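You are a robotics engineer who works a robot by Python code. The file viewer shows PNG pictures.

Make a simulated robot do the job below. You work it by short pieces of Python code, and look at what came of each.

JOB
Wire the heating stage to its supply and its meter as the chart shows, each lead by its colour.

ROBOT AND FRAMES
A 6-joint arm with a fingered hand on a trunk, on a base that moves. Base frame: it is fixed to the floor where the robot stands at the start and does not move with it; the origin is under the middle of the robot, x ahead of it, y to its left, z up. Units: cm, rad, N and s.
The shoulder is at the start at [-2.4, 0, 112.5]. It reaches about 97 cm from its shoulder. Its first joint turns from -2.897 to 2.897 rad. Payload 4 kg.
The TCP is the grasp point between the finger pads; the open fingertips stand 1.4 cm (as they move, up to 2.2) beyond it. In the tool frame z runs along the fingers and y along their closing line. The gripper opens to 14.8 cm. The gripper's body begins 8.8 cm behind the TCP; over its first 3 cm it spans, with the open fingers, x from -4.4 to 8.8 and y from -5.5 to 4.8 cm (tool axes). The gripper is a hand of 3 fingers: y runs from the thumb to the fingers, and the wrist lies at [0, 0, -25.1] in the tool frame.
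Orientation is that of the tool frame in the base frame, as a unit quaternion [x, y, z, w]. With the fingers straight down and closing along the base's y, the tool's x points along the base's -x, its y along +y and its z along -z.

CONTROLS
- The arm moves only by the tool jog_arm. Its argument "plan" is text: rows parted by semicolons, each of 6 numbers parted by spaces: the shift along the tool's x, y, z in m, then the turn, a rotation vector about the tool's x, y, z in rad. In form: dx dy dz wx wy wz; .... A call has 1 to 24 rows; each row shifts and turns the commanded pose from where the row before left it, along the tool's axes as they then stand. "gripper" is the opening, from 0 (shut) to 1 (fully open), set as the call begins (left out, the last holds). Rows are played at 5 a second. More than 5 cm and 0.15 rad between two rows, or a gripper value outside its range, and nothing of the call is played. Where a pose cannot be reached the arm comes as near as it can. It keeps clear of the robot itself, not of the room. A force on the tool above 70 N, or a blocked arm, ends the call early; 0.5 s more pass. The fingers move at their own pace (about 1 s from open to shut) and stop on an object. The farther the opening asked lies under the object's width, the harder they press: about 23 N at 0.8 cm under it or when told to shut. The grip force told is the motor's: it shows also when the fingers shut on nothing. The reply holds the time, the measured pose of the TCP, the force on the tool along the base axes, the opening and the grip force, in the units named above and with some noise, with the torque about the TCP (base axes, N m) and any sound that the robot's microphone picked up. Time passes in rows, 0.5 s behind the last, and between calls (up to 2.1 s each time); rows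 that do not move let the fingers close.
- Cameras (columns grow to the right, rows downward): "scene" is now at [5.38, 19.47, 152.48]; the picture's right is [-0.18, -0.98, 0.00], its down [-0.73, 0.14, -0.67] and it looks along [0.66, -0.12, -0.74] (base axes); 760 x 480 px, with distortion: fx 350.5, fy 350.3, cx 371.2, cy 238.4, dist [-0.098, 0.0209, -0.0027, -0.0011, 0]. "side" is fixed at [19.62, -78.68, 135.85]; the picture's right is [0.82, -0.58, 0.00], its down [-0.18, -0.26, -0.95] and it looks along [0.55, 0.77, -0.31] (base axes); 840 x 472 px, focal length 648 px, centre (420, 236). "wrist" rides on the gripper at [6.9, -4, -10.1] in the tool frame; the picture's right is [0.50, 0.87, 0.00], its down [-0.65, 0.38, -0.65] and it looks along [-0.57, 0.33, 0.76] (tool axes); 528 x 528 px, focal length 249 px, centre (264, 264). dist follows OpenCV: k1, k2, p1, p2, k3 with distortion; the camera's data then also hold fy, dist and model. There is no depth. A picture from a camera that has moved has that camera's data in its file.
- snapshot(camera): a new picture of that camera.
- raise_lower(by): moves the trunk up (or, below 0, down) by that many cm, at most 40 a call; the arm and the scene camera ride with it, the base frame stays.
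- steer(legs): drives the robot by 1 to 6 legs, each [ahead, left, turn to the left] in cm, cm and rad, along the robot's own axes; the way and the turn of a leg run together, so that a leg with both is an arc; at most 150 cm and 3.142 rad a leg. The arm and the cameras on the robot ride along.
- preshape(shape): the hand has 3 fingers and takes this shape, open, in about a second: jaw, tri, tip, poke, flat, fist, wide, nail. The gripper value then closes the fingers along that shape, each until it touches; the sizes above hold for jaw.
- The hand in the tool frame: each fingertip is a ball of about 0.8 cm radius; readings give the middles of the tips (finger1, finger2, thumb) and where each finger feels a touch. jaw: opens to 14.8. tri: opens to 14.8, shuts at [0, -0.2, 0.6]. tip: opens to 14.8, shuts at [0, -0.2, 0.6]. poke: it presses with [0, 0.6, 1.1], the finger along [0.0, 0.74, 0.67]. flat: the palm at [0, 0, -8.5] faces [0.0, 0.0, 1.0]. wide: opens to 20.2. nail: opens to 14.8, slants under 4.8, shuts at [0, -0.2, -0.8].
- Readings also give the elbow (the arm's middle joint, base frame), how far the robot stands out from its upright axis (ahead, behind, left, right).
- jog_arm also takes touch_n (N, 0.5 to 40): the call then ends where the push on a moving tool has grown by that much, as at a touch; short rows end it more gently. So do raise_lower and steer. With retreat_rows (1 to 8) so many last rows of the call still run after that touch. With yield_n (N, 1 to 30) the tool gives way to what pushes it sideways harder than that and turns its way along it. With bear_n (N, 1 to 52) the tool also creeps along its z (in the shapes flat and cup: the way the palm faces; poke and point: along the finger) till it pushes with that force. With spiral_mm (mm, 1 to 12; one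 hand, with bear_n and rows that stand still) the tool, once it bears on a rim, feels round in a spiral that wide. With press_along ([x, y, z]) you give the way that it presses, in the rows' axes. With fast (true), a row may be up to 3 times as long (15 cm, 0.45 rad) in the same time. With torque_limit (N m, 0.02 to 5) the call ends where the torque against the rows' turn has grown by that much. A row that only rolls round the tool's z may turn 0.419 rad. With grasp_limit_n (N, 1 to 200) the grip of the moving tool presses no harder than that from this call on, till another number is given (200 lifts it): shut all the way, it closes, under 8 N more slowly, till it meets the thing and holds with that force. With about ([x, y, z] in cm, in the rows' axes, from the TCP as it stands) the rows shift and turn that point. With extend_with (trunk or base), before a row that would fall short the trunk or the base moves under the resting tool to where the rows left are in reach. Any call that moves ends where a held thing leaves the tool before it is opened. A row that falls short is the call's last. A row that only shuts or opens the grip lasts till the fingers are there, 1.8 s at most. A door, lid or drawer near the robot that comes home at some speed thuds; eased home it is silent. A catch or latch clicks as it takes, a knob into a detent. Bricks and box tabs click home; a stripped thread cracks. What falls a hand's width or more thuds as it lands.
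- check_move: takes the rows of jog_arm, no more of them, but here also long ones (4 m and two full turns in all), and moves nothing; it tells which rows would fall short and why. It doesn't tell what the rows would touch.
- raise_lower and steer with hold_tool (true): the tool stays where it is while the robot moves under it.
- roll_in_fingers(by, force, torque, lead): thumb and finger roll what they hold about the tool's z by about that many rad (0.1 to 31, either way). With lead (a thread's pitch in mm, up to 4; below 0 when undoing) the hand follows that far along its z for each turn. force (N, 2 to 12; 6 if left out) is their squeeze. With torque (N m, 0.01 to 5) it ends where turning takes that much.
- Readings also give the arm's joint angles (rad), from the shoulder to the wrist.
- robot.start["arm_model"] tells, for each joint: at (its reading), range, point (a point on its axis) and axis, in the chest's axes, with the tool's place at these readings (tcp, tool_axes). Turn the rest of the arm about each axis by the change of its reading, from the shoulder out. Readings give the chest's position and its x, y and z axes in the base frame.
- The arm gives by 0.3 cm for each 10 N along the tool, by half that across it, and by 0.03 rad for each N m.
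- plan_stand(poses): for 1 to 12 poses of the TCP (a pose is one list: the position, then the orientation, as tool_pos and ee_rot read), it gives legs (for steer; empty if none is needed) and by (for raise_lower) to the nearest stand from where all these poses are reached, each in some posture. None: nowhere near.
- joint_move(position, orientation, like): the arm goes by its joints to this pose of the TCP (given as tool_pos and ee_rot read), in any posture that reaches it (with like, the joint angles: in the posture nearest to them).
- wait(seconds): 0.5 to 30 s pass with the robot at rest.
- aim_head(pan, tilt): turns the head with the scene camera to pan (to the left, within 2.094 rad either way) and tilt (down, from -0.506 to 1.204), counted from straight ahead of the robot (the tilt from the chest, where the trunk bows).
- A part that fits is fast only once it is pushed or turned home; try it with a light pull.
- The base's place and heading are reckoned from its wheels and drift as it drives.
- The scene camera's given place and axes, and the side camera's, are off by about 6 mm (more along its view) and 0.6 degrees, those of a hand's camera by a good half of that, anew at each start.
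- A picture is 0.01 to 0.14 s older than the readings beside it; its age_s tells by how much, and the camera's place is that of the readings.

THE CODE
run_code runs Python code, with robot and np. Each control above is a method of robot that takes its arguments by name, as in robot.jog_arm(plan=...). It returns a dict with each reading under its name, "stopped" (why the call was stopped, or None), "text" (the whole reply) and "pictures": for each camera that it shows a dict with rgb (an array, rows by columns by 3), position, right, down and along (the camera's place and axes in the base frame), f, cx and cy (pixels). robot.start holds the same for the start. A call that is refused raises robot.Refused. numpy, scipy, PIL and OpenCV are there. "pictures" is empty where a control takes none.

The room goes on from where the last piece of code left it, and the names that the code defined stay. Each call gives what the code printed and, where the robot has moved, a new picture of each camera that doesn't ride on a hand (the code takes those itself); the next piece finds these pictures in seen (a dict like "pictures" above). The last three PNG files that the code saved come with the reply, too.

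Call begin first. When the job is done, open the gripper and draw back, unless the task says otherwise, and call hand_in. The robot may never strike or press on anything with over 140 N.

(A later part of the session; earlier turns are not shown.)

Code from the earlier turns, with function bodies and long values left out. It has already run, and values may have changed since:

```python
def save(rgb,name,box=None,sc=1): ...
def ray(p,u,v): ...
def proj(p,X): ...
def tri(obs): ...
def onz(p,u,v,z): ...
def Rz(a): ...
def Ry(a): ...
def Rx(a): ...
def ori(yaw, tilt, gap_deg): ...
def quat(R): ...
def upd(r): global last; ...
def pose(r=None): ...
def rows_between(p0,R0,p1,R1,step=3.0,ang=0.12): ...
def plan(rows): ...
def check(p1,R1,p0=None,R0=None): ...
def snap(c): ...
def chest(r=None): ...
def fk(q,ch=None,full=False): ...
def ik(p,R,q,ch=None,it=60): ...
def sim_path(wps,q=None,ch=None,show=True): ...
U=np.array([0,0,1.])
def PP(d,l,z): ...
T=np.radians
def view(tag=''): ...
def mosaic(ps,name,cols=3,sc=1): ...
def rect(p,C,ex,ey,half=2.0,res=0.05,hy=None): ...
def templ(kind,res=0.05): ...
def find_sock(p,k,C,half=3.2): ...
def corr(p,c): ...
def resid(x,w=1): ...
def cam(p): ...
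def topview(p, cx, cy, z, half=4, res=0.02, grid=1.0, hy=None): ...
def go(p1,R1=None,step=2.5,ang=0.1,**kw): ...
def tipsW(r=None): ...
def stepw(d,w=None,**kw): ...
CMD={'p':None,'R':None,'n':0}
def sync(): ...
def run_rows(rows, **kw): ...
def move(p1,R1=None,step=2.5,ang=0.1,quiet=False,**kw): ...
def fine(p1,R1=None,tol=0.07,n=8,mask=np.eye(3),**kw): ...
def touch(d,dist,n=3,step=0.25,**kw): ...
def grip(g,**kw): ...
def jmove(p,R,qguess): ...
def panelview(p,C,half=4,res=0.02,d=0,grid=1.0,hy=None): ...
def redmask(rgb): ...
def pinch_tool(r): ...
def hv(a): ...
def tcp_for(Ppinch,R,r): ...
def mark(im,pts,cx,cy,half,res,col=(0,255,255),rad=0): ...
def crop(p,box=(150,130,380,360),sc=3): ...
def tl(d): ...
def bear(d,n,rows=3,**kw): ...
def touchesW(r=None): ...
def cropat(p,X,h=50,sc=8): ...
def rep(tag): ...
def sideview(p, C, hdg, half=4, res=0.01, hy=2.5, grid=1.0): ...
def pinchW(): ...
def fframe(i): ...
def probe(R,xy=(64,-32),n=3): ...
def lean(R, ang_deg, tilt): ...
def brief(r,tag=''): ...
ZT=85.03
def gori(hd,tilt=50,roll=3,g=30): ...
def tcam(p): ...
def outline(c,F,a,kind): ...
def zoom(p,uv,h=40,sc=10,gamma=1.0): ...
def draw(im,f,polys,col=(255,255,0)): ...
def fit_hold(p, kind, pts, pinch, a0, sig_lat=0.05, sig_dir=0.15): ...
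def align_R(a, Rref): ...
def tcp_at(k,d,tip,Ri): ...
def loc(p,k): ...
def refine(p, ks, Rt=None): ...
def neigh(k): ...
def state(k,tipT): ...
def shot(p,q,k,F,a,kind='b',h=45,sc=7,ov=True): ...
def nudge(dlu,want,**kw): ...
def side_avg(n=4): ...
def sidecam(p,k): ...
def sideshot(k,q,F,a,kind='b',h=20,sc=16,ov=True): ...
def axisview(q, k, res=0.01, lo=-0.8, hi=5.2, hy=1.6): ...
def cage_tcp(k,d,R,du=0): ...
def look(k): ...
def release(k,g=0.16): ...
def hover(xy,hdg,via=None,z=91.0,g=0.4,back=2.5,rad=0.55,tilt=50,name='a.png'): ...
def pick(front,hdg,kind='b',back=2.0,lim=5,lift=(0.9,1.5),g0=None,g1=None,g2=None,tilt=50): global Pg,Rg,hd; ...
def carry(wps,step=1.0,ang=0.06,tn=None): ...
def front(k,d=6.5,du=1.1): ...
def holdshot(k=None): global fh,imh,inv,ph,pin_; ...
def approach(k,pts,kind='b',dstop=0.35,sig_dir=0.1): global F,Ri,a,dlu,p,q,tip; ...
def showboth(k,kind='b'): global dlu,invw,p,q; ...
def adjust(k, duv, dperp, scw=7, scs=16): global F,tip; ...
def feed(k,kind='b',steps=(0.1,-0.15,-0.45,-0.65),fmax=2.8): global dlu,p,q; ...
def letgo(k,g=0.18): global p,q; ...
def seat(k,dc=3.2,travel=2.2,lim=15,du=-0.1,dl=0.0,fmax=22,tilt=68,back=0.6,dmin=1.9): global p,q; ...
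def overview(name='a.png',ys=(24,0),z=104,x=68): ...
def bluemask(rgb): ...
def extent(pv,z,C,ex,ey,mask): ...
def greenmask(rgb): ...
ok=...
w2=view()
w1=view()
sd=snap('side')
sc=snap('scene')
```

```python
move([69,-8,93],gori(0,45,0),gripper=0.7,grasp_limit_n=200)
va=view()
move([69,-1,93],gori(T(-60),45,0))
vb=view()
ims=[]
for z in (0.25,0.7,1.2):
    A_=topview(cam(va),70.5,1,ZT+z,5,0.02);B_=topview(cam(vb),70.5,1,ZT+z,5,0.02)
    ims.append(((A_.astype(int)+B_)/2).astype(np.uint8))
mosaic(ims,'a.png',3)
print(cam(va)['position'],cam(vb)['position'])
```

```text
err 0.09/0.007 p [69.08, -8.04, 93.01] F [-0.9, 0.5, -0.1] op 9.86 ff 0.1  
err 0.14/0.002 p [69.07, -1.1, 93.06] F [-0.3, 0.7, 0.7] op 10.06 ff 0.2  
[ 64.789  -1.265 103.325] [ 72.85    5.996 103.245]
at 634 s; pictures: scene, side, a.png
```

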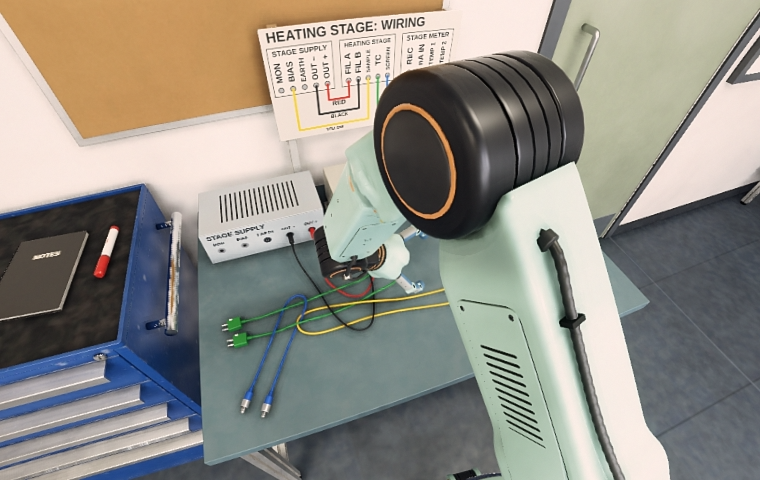

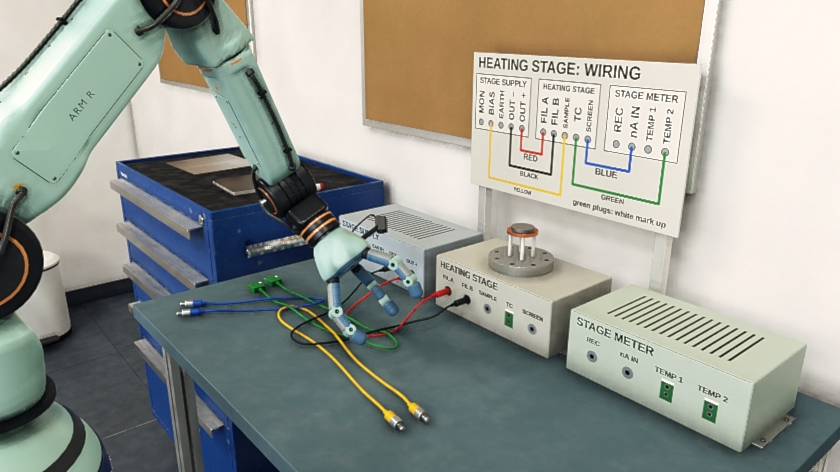

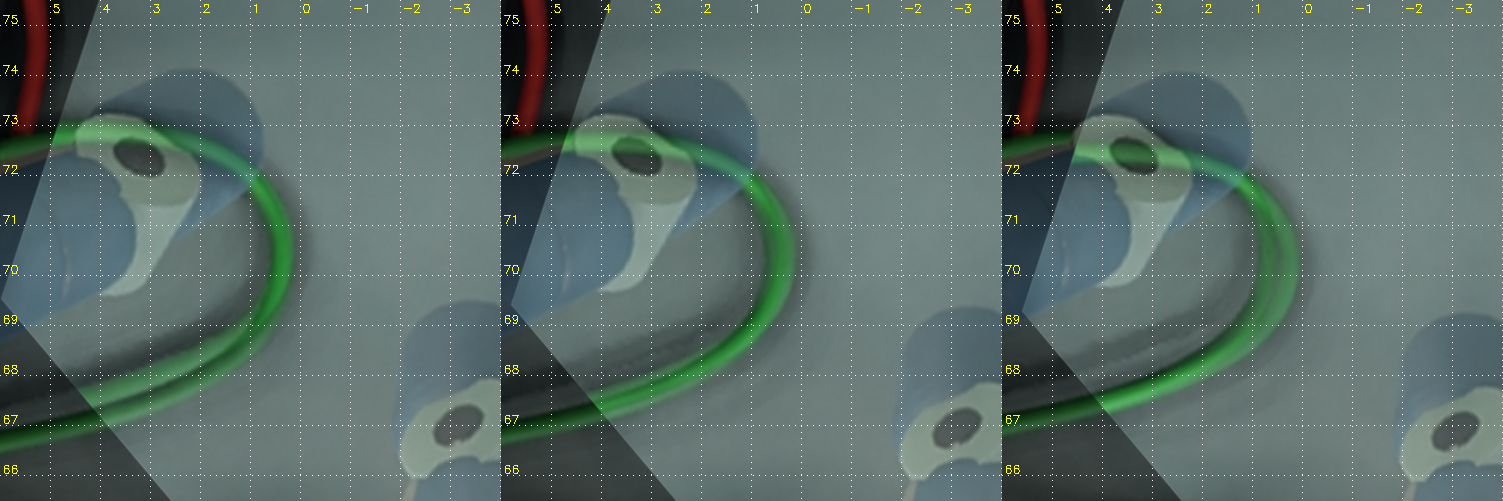

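```python
ok,_=sim_path([(np.array([68,2.4,90.]),gori(T(-60),40,2)),(np.array([68,2.4,86.5]),gori(T(-60),40,2)),(np.array([70,-8,91]),gori(T(-60),55,0)),(np.array([68,-42,93]),gori(T(-60),55,0))])
if ok:
    move([68,2.4,91],gori(T(-60),40,2),gripper=0.25)
    pick((67.85,2.5),-60,kind='b',back=0,lim=8,g0=0.13,g1=0.08,g2=0.001,lift=(0.9,1.5),tilt=40)
    sd=snap('side');save(sd['rgb'],'a.png',(250,250,490,400),5)
```

```text
-> [68.   2.4 90. ] q [-0.366  0.565  2.021  1.849 -0.765  0.453] min|j6| 0.76 margin 0.54 jump 0.02 e 0.0000
  -> [68.   2.4 86.5] q [-0.362  0.649  2.007  1.774 -0.746  0.551] min|j6| 0.75 margin 0.55 jump 0.03 e 0.0000
  -> [70. -8. 91.] q [-0.225  0.634  2.056  1.501 -0.929  0.649] min|j6| 0.77 margin 0.51 jump 0.03 e 0.0000
  -> [ 68. -42.  93.] q [ 0.541  0.648  1.938  0.746 -0.56   0.751] min|j6| 0.56 margin 0.45 jump 0.04 e 0.0000
err 0.10/0.004 p [68.04, 2.31, 91.02] F [0.1, 0.3, 0.3] op 5.12 ff 6.5  
err 0.05/0.005 p [67.89, 2.41, 87.61] F [0.8, -1.3, 0.2] op 1.91 ff 0.0  
down z 86.97 op 1.94 ff 0.1 F [0.34, -0.29, 3.64] 
    tips [[1.48, 0.76, 0.56], [-1.53, 0.87, 0.54], [0.05, -1.78, 0.67]] 
    touch [None, [-1.56, 0.41, 1.49], [-0.48, -1.8, 1.45]] 
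    W [None, [66.89, 1.8, 85.05], [68.95, 3.15, 85.06]] tipz [87.612 85.931 85.969]
down z 86.69 op 0.84 ff 1.1 F [0.96, 1.69, 8.33] 
    tips [[0.97, 0.57, 0.52], [-0.89, 0.6, 0.53], [0.01, -1.05, 0.52]] 
    touch [None, [-1.02, 0.05, 1.52], [-0.52, -1.07, 1.44]] 
    W [None, [67.68, 1.98, 84.95], [68.66, 2.72, 84.98]] tipz [87.013 85.945 85.995]
closed z 86.54 op 0.72 ff 8.1 F [0.58, -0.12, 5.76] 
    tips [[0.51, 0.34, 0.32], [-0.81, 0.61, 0.49], [0.03, -0.83, 0.41]] 
    touch [None, None, [-0.52, -0.87, 1.44]] 
    W [None, None, [68.43, 2.48, 84.89]] tipz [86.688 85.876 86.003]
lift z 87.31 op 0.49 ff 3.4 F [0.18, 0.15, -0.23] 
    tips [[0.51, 0.34, 0.32], [-0.76, 0.59, 0.56], [0.05, -0.91, 0.56]] 
    touch None 
    W [None, None, None] tipz [87.457 86.618 86.644]
lift z 88.88 op 0.49 ff 3.5 F [0.12, 0.26, -0.39] 
    tips [[0.51, 0.34, 0.32], [-0.76, 0.59, 0.56], [0.05, -0.91, 0.56]] 
    touch None 
    W [None, None, None] tipz [89.027 88.188 88.214]
at 651 s; pictures: scene, side, b.png, a.png
```

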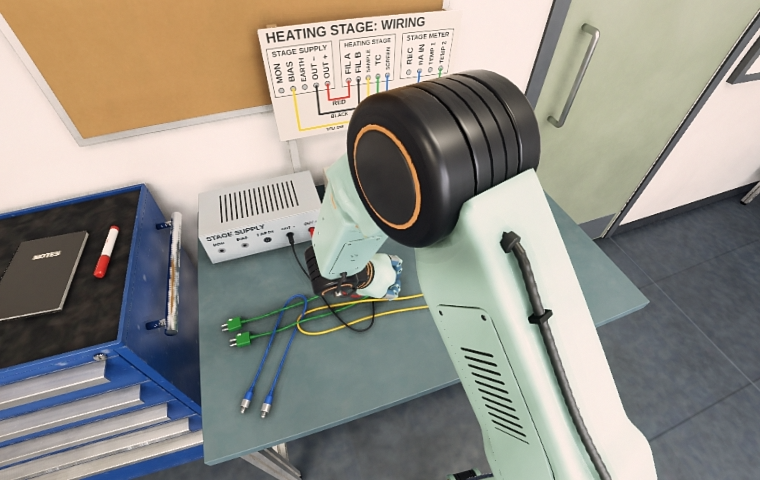

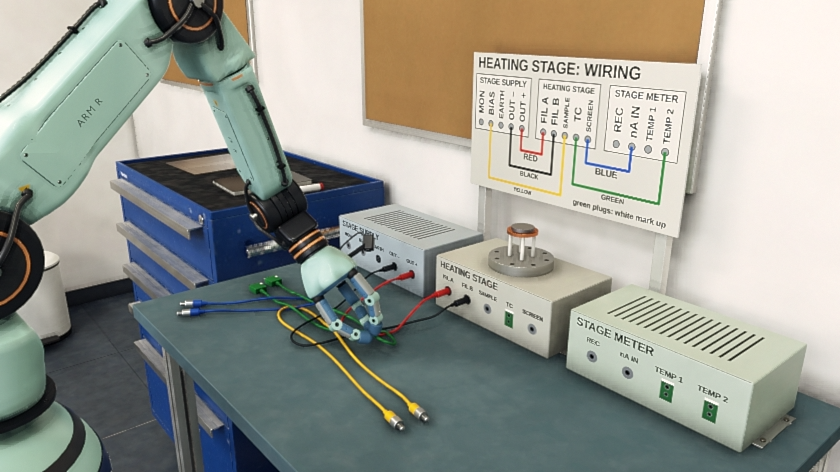

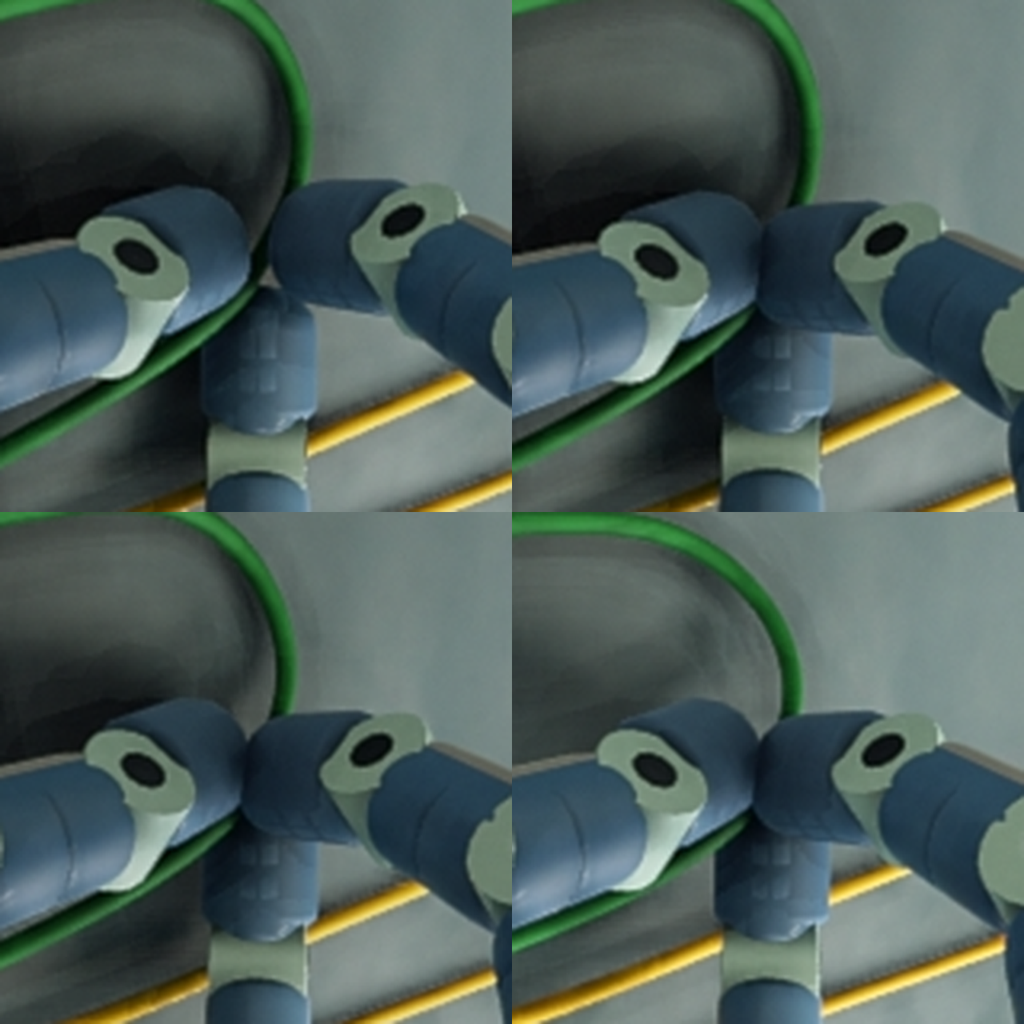

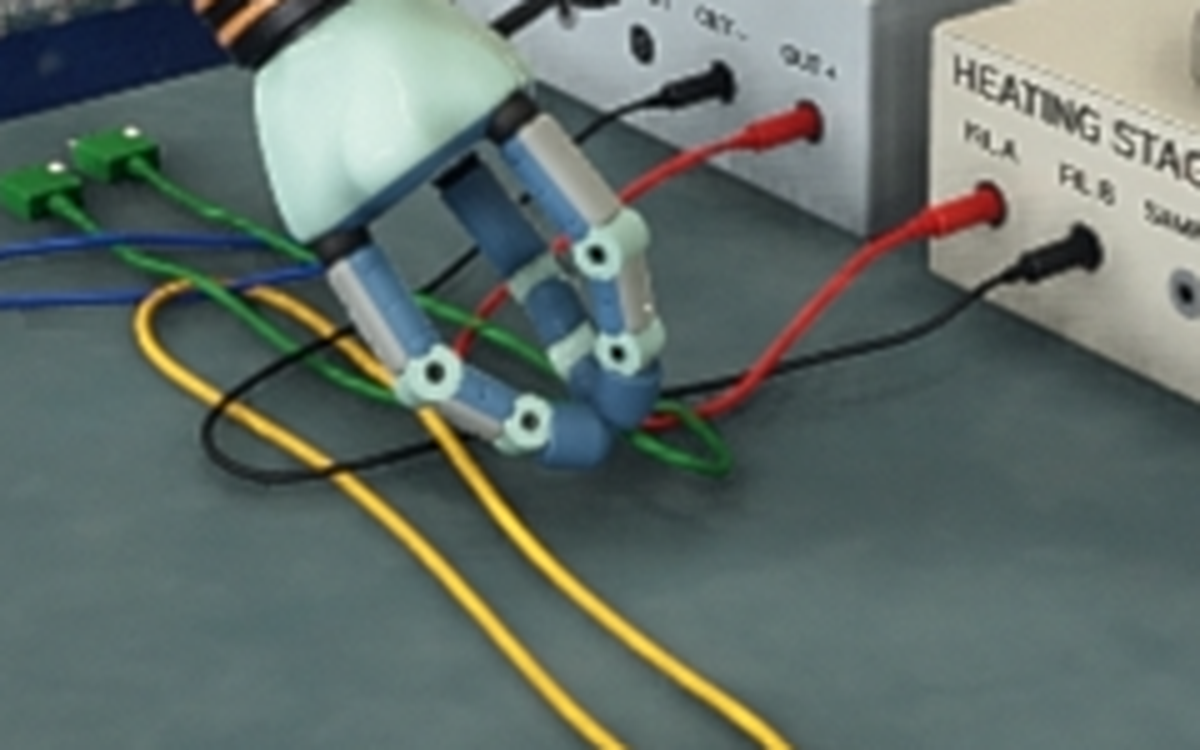

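```python
def watch():
    sd=snap('side');sc=snap('scene')
    save(sd['rgb'],'b.png',(160,250,520,440),4)
    save(sc['rgb'],'c.png',(200,230,480,430),4.5)
r=move(CMD['p']+np.array([1.5,-7,0.8]),gori(T(-60),48,2),step=0.5,touch_n=3)
watch()
```

```text
err 0.23/0.001 p [69.48, -4.75, 89.65] F [0.5, 0.6, -0.3] op 0.49 ff 3.7
at 655 s; pictures: scene, side, b.png, c.png
```

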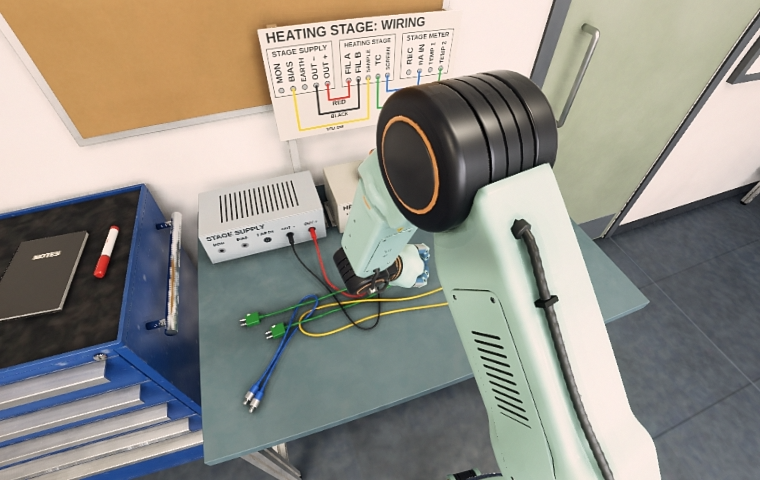

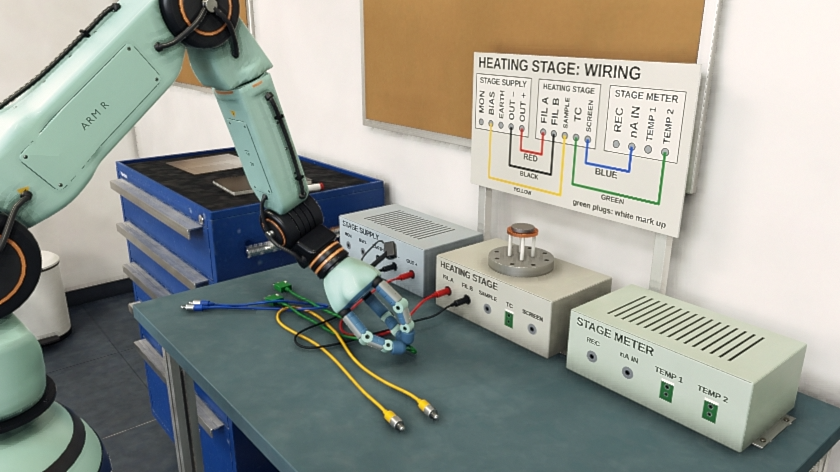

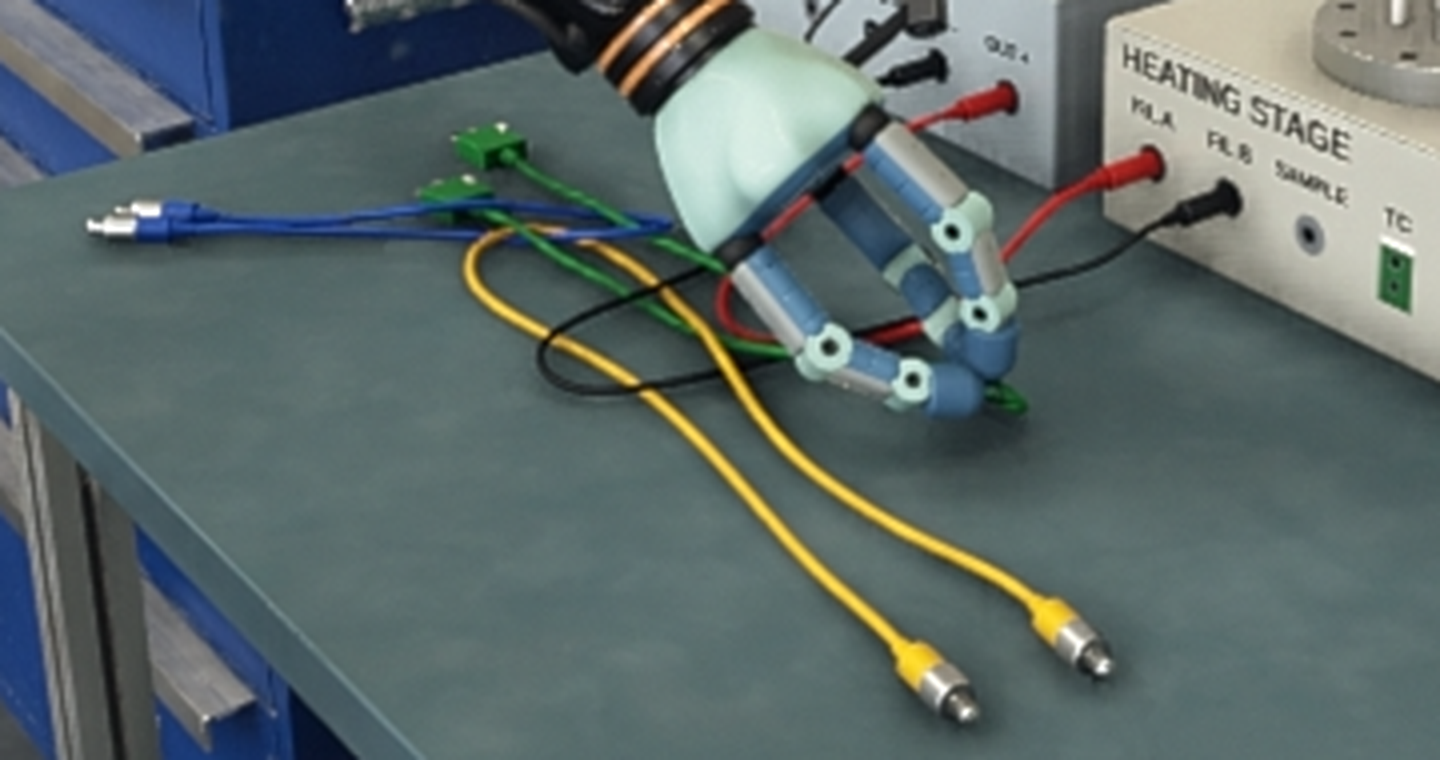

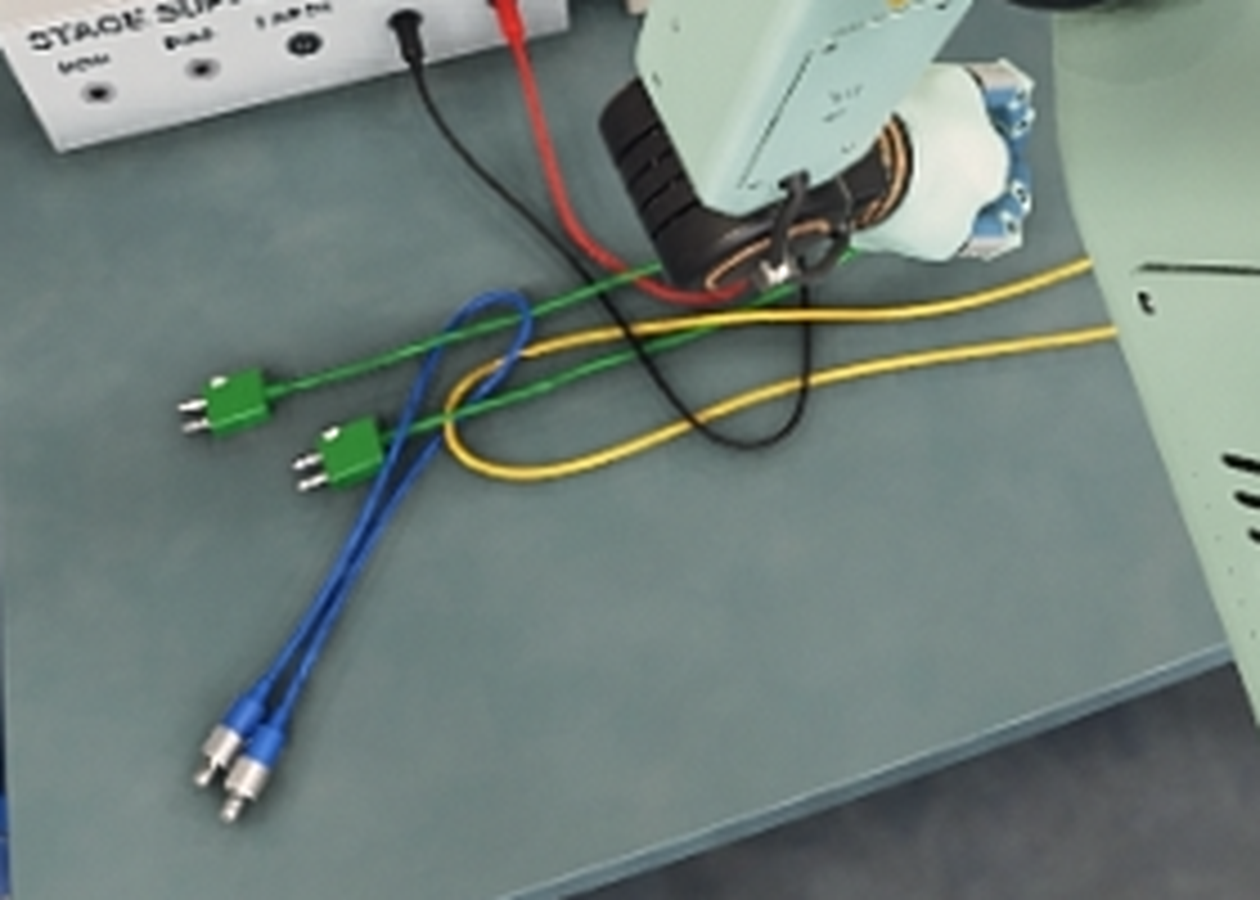

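```python
move(CMD['p']+np.array([0,0.3,-2.4]),step=0.6)
grip(0.15,grasp_limit_n=200)
move(CMD['p']+np.array([0,0,7]),step=1.5)
wps=[(np.array([66,8,96.]),gori(0,45,0)),(np.array([66,17,94.]),gori(0,45,0))]
ok,_=sim_path(wps)
for P,Rr in wps: move(P,Rr,gripper=0.8)
va=view()
move([66,23,94],gori(T(-45),45,0));vb=view()
save(va['rgb'],'a.png',None,1.8);save(vb['rgb'],'b.png',None,1.8)
ims=[]
for z in (0.25,0.7,1.2):
    A_=topview(cam(va),67,24,ZT+z,6,0.024);B_=topview(cam(vb),67,24,ZT+z,6,0.024)
    ims.append(((A_.astype(int)+B_)/2).astype(np.uint8))
mosaic(ims,'c.png',3)
print(cam(va)['position'],cam(vb)['position'])
```

```text
err 0.13/0.002 p [69.45, -4.32, 87.23] F [-0.3, 0.0, -0.4] op 0.49 ff 3.0  
grip p [69.45, -4.34, 87.23] F [0.2, 0.0, -0.2] op 2.31 ff 0.1  {'mean force': [-0.15, 0.16, 0.05]}
   tips [[1.62, 0.91, 0.6], [-1.72, 0.97, 0.62], [0.03, -1.93, 0.45]]
err 0.07/0.001 p [69.41, -4.33, 94.31] F [0.4, 0.3, 0.3] op 2.31 ff 0.1  
  -> [66.  8. 96.] q [-0.259  0.265  2.451  0.426 -0.515  0.831] min|j6| 0.52 margin 0.11 jump 0.09 e 0.0000
  -> [66. 17. 94.] q [-0.509  0.381  2.346  0.782 -0.582  0.681] min|j6| 0.53 margin 0.13 jump 0.06 e 0.0000
err 0.17/0.006 p [66.04, 8.16, 95.98] F [-0.5, -0.4, -0.6] op 11.67 ff 0.1  
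err 0.17/0.005 p [66.05, 17.16, 94.03] F [0.1, -0.5, 0.6] op 11.67 ff 0.1  
err 0.15/0.004 p [66.02, 23.13, 94.08] F [0.6, -0.1, -0.4] op 11.67 ff 0.0  
[ 61.791  23.907 104.305] [ 67.837  30.894 104.295]
at 667 s; pictures: scene, side, a.png, b.png, c.png
```

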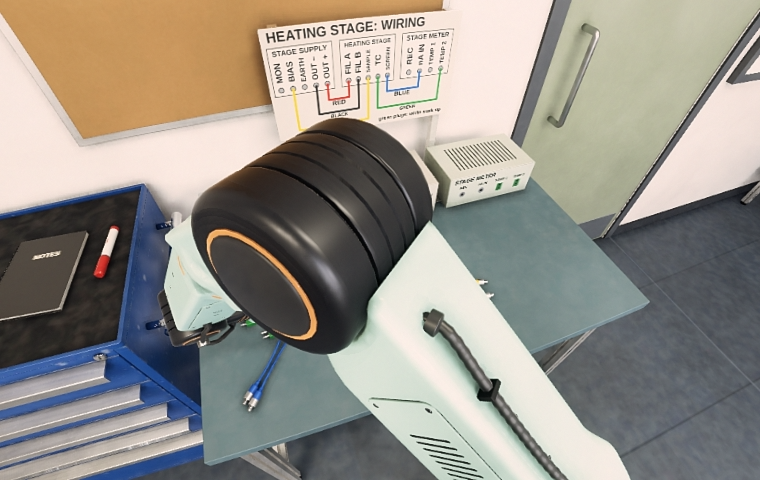

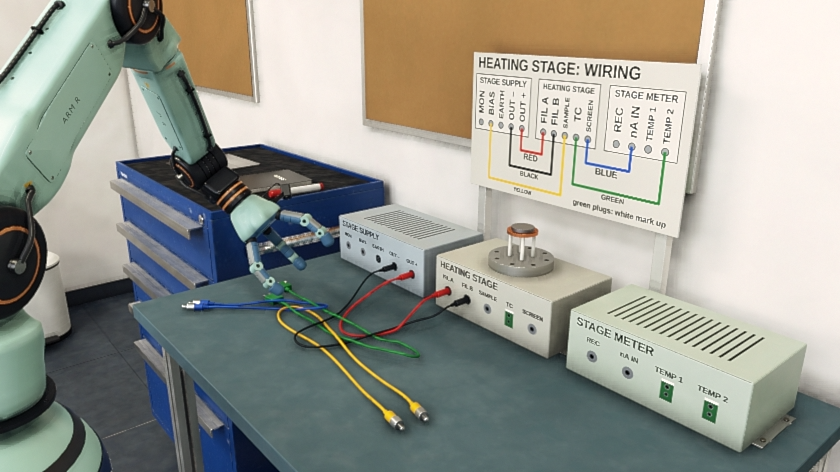

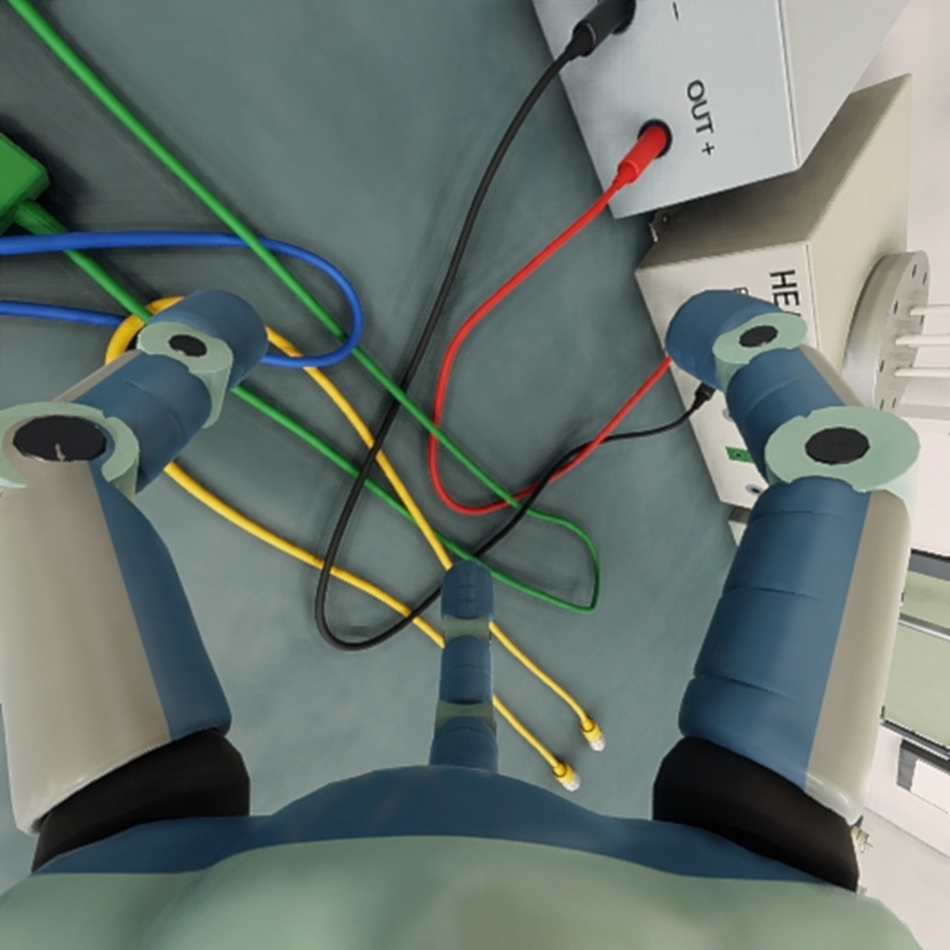

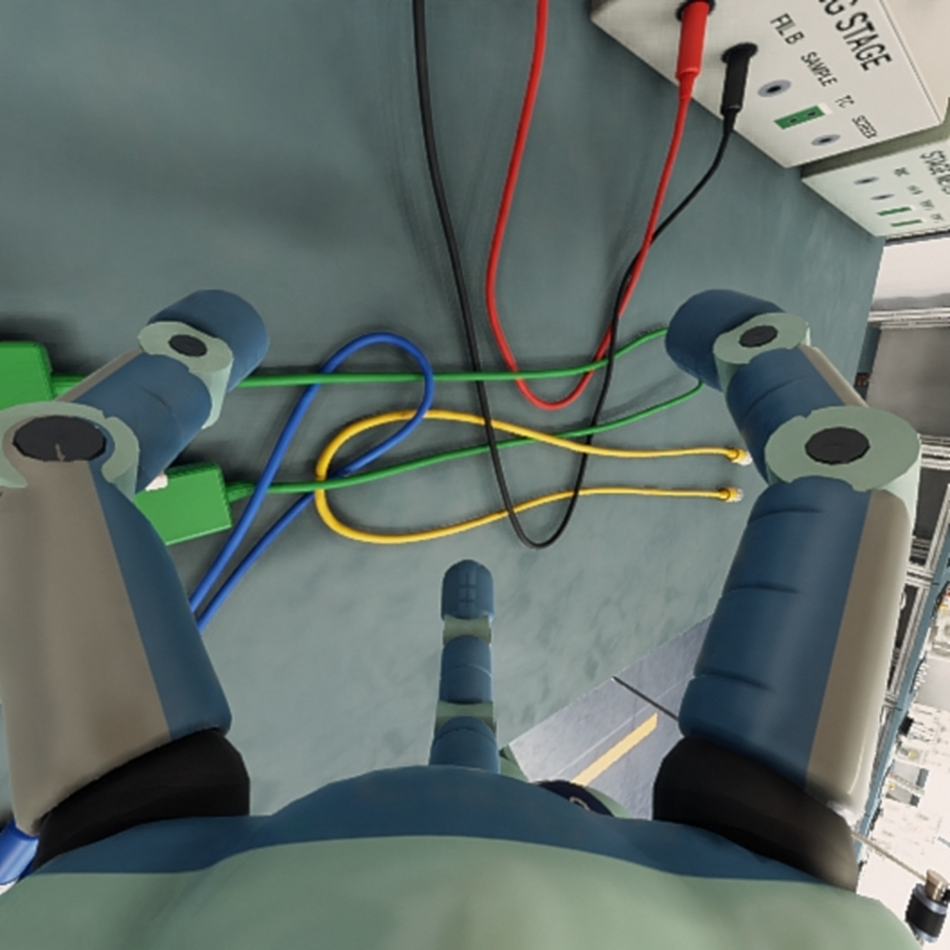

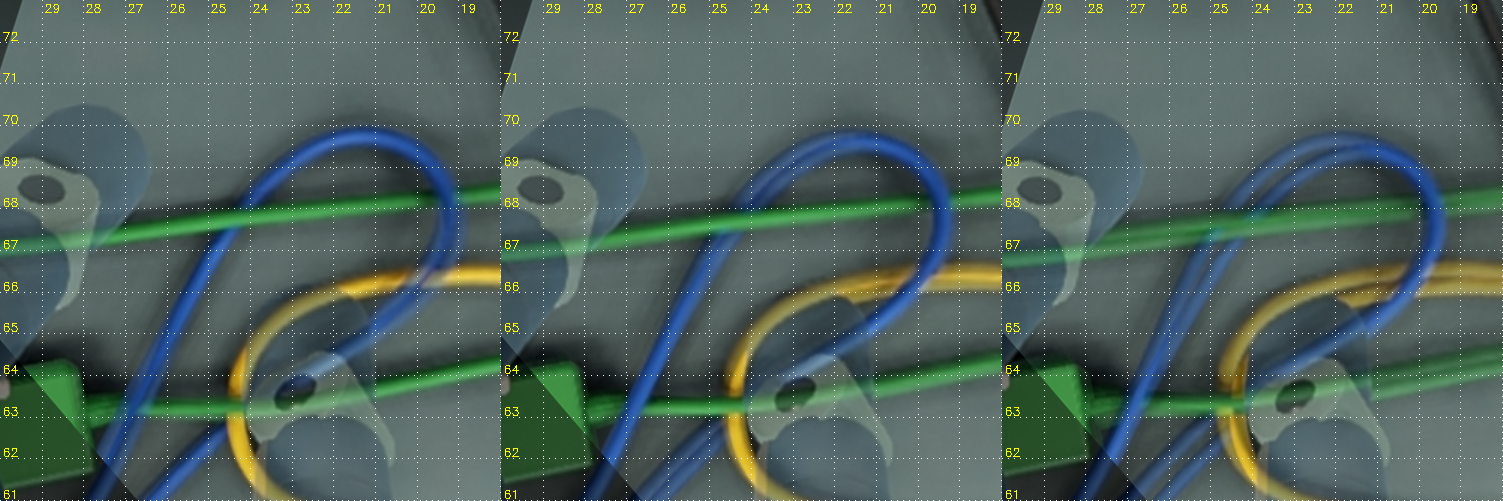

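```python
from scipy import ndimage as ndi
def stereo_pt(c1,c2,P0,tang,mask,zs=np.arange(0.1,1.8,0.05),w=0.9):
    # lateral offset of the cord in each view for a trial height; the height where they agree
    n=np.array([-np.sin(tang),np.cos(tang),0]);s=np.arange(-w,w,0.02);out=[]
    ms=[mask(c['rgb']) for c in (c1,c2)]
    for z in zs:
        o=[]
        for c,m in zip((c1,c2),ms):
            X=np.array([P0[0],P0[1],ZT+z])+s[:,None]*n
            uv=proj(c,X);v=ndi.map_coordinates(m,[uv[:,1],uv[:,0]],order=1)
            o.append((v*s).sum()/max(v.sum(),1e-6) if v.sum()>3 else np.nan)
        out.append(o)
    out=np.array(out);d=out[:,0]-out[:,1]
    if np.all(np.isnan(d)): return None
    i=np.nanargmin(np.abs(d));return np.array([P0[0],P0[1],zs[i]])+n*out[i].mean(), np.nanmax(d)-np.nanmin(d)
for P0,tg in [((67.3,19.6),-10),((68.7,19.7),30),((69.2,20.2),50),((69.5,20.9),72),((69.6,21.7),92),((69.3,22.8),118),((68.6,23.7),135),((66,25.6),155)]:
    print(P0,stereo_pt(cam(va),cam(vb),P0,T(tg),bluemask))
for y in (18,20.5,22,23.5,26):
    print('g',y,stereo_pt(cam(va),cam(vb),(68.1-(y-20)*0.11,y),T(96),greenmask))
```

```text
(67.3, 19.6) (array([67.286, 19.519,  0.95 ]), np.float64(0.7420857627979861))
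(68.7, 19.7) (array([68.744, 19.624,  0.6  ]), np.float64(0.21940727124281723))
(69.2, 20.2) (array([69.217, 20.186,  0.75 ]), np.float64(0.07429350622132719))
(69.5, 20.9) (array([69.67 , 20.845,  0.3  ]), np.float64(0.27622698638390475))
(69.6, 21.7) (array([69.723, 21.704,  0.1  ]), np.float64(0.47326013830347313))
(69.3, 22.8) (array([69.264, 22.781,  0.1  ]), np.float64(0.6955314649161951))
(68.6, 23.7) (array([68.544, 23.644,  0.1  ]), np.float64(0.7865394758408286))
(66, 25.6) (array([65.922, 25.433,  0.35 ]), np.float64(0.8052730346442051))
g 18 (array([68.35 , 18.003,  0.5  ]), np.float64(0.5742134559986891))
g 20.5 (array([68.118, 20.508,  0.4  ]), np.float64(0.5584711936217152))
g 22 (array([67.969, 22.009,  0.45 ]), np.float64(0.5879177645929949))
g 23.5 (array([67.822, 23.511,  0.45 ]), np.float64(0.5886859242548832))
g 26 (array([67.515, 26.008,  0.35 ]), np.float64(0.6065188359885041))
at 667 s; pictures: none, as the robot has not moved
```

```python
Rg=gori(T(25),40,2)
wps=[(np.array([68,21,93.]),gori(T(-10),45,0)),(np.array([69.1,20.1,91.]),Rg),(np.array([69.1,20.1,86.5]),Rg),(np.array([72,20,100]),gori(T(25),50,2)),(np.array([70,20,115]),gori(T(25),60,2))]
ok,_=sim_path(wps)
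if ok:
    for P,Rr in wps[:2]: move(P,Rr,gripper=0.3)
    pick((69.15,20.1),25,kind='b',back=0,lim=8,g0=0.08,g1=0.05,g2=0.001,lift=(0.9,1.5),tilt=40)
    sd=snap('side');save(sd['rgb'],'a.png',(200,230,440,380),5)
```

```text
-> [68. 21. 93.] q [-0.633  0.491  2.158  1.221 -0.642  0.482] min|j6| 0.64 margin 0.41 jump 0.10 e 0.0000
  -> [69.1 20.1 91. ] q [-0.329  0.466  2.208 -0.185 -0.355  1.131] min|j6| 0.36 margin 0.34 jump 0.17 e 0.0000
  -> [69.1 20.1 86.5] q [-0.325  0.586  2.191 -0.153 -0.457  1.092] min|j6| 0.38 margin 0.36 jump 0.03 e 0.0000
  -> [ 72.  20. 100.] q [-0.303  0.31   2.217 -0.268 -0.388  1.205] min|j6| 0.39 margin 0.34 jump 0.03 e 0.0000
  -> [ 70.  20. 115.] q [-0.329 -0.029  2.264 -0.341 -0.275  1.315] min|j6| 0.28 margin 0.30 jump 0.03 e 0.0000
err 0.06/0.004 p [67.98, 20.94, 92.99] F [-0.1, -0.1, 0.0] op 3.93 ff 0.1  
err 0.27/0.005 p [68.96, 19.98, 90.8] F [0.0, -0.2, 0.1] op 4.32 ff 0.1  
err 0.09/0.005 p [69.29, 20.17, 87.51] F [0.1, -0.1, 0.1] op 1.18 ff 0.1  
down z 86.83 op 1.21 ff 0.0 F [0.12, -0.21, 3.32] 
    tips [[1.18, 0.79, 0.66], [-1.15, 0.73, 0.57], [-0.06, -1.47, 0.6]] 
    touch None 
    W [None, None, None] tipz [87.233 85.94  85.915]
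down z 86.68 op 0.31 ff 0.6 F [-0.72, 1.15, 7.11] 
    tips [[0.78, 0.38, 0.62], [-0.73, 0.64, 0.57], [0.01, -0.88, 0.5]] 
    touch [None, None, [-0.42, -0.86, 1.39]] 
    W [None, None, [69.22, 21.03, 85.13]] tipz [86.765 86.006 86.052]
closed z 86.55 op 0.26 ff 8.2 F [-0.77, 1.45, 5.04] 
    tips [[0.61, 0.23, 0.47], [-0.66, 0.44, 0.48], [-0.03, -0.71, 0.46]] 
    touch None 
    W [None, None, None] tipz [86.609 85.928 85.978]
lift z 87.35 op 0.10 ff 4.0 F [0.06, 0.21, 0.09] 
    tips [[0.57, 0.38, 0.44], [-0.7, 0.52, 0.62], [0.06, -0.86, 0.53]] 
    touch None 
    W [None, None, None] tipz [87.45  86.62  86.733]
lift z 88.88 op 0.10 ff 3.9 F [-0.29, 0.06, 0.04] 
    tips [[0.57, 0.38, 0.44], [-0.7, 0.52, 0.62], [0.06, -0.86, 0.53]] 
    touch None 
    W [None, None, None] tipz [88.98  88.15  88.263]
at 685 s; pictures: scene, side, b.png, a.png
```

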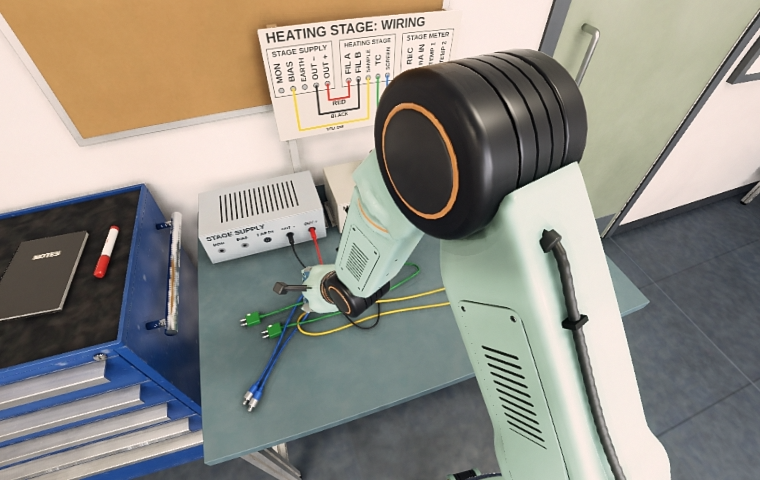

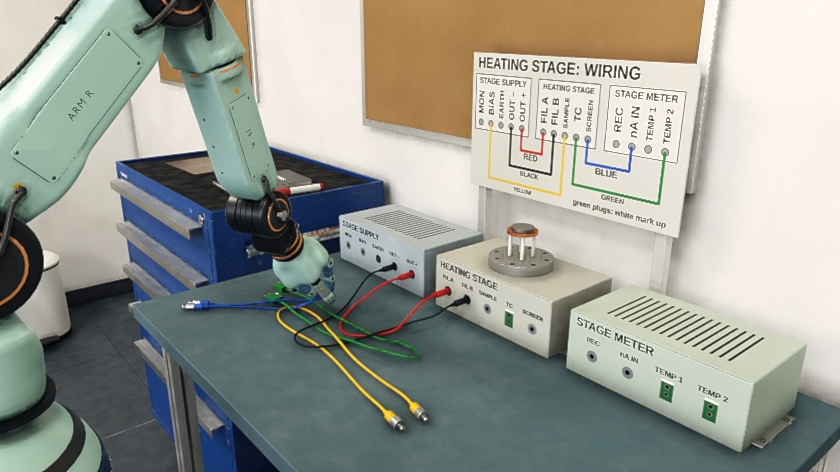

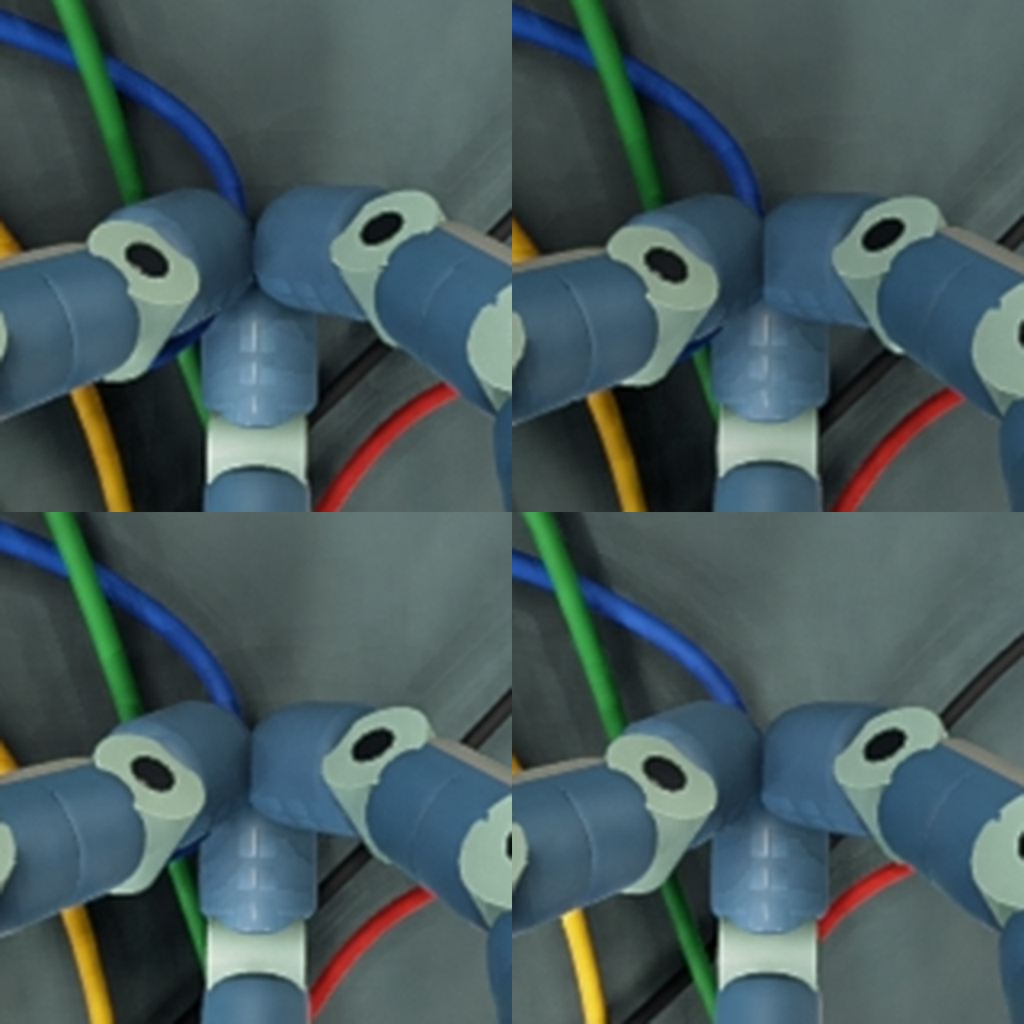

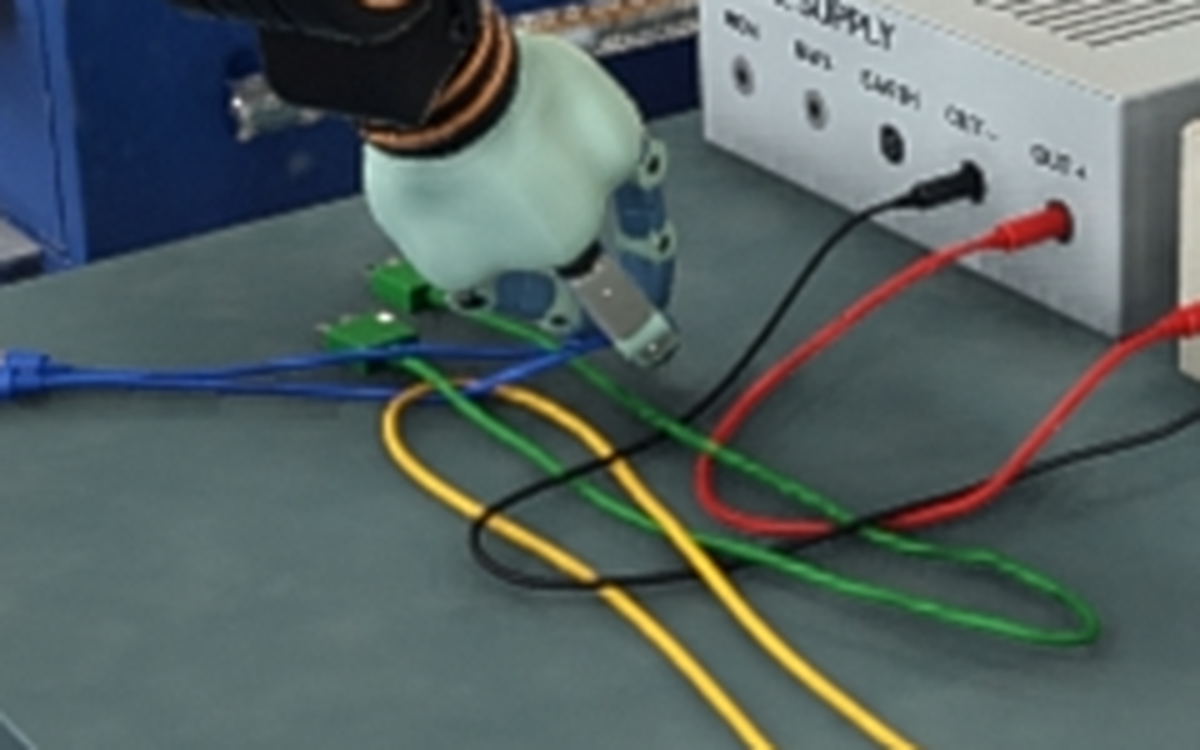

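```python
def watch(box=(160,200,480,400)):
    sd=snap('side');w=snap('wrist')
    save(sd['rgb'],'b.png',box,4.5)
    save(w['rgb'],'c.png',None,1.8)
r=move([75,19.5,94.5],gori(T(20),50,2),step=0.5,touch_n=3)
watch()
```

```text
err 0.23/0.009 p [75.07, 19.37, 94.33] F [-0.2, 0.1, -0.7] op 0.1 ff 3.2
at 689 s; pictures: scene, side, b.png, c.png
```

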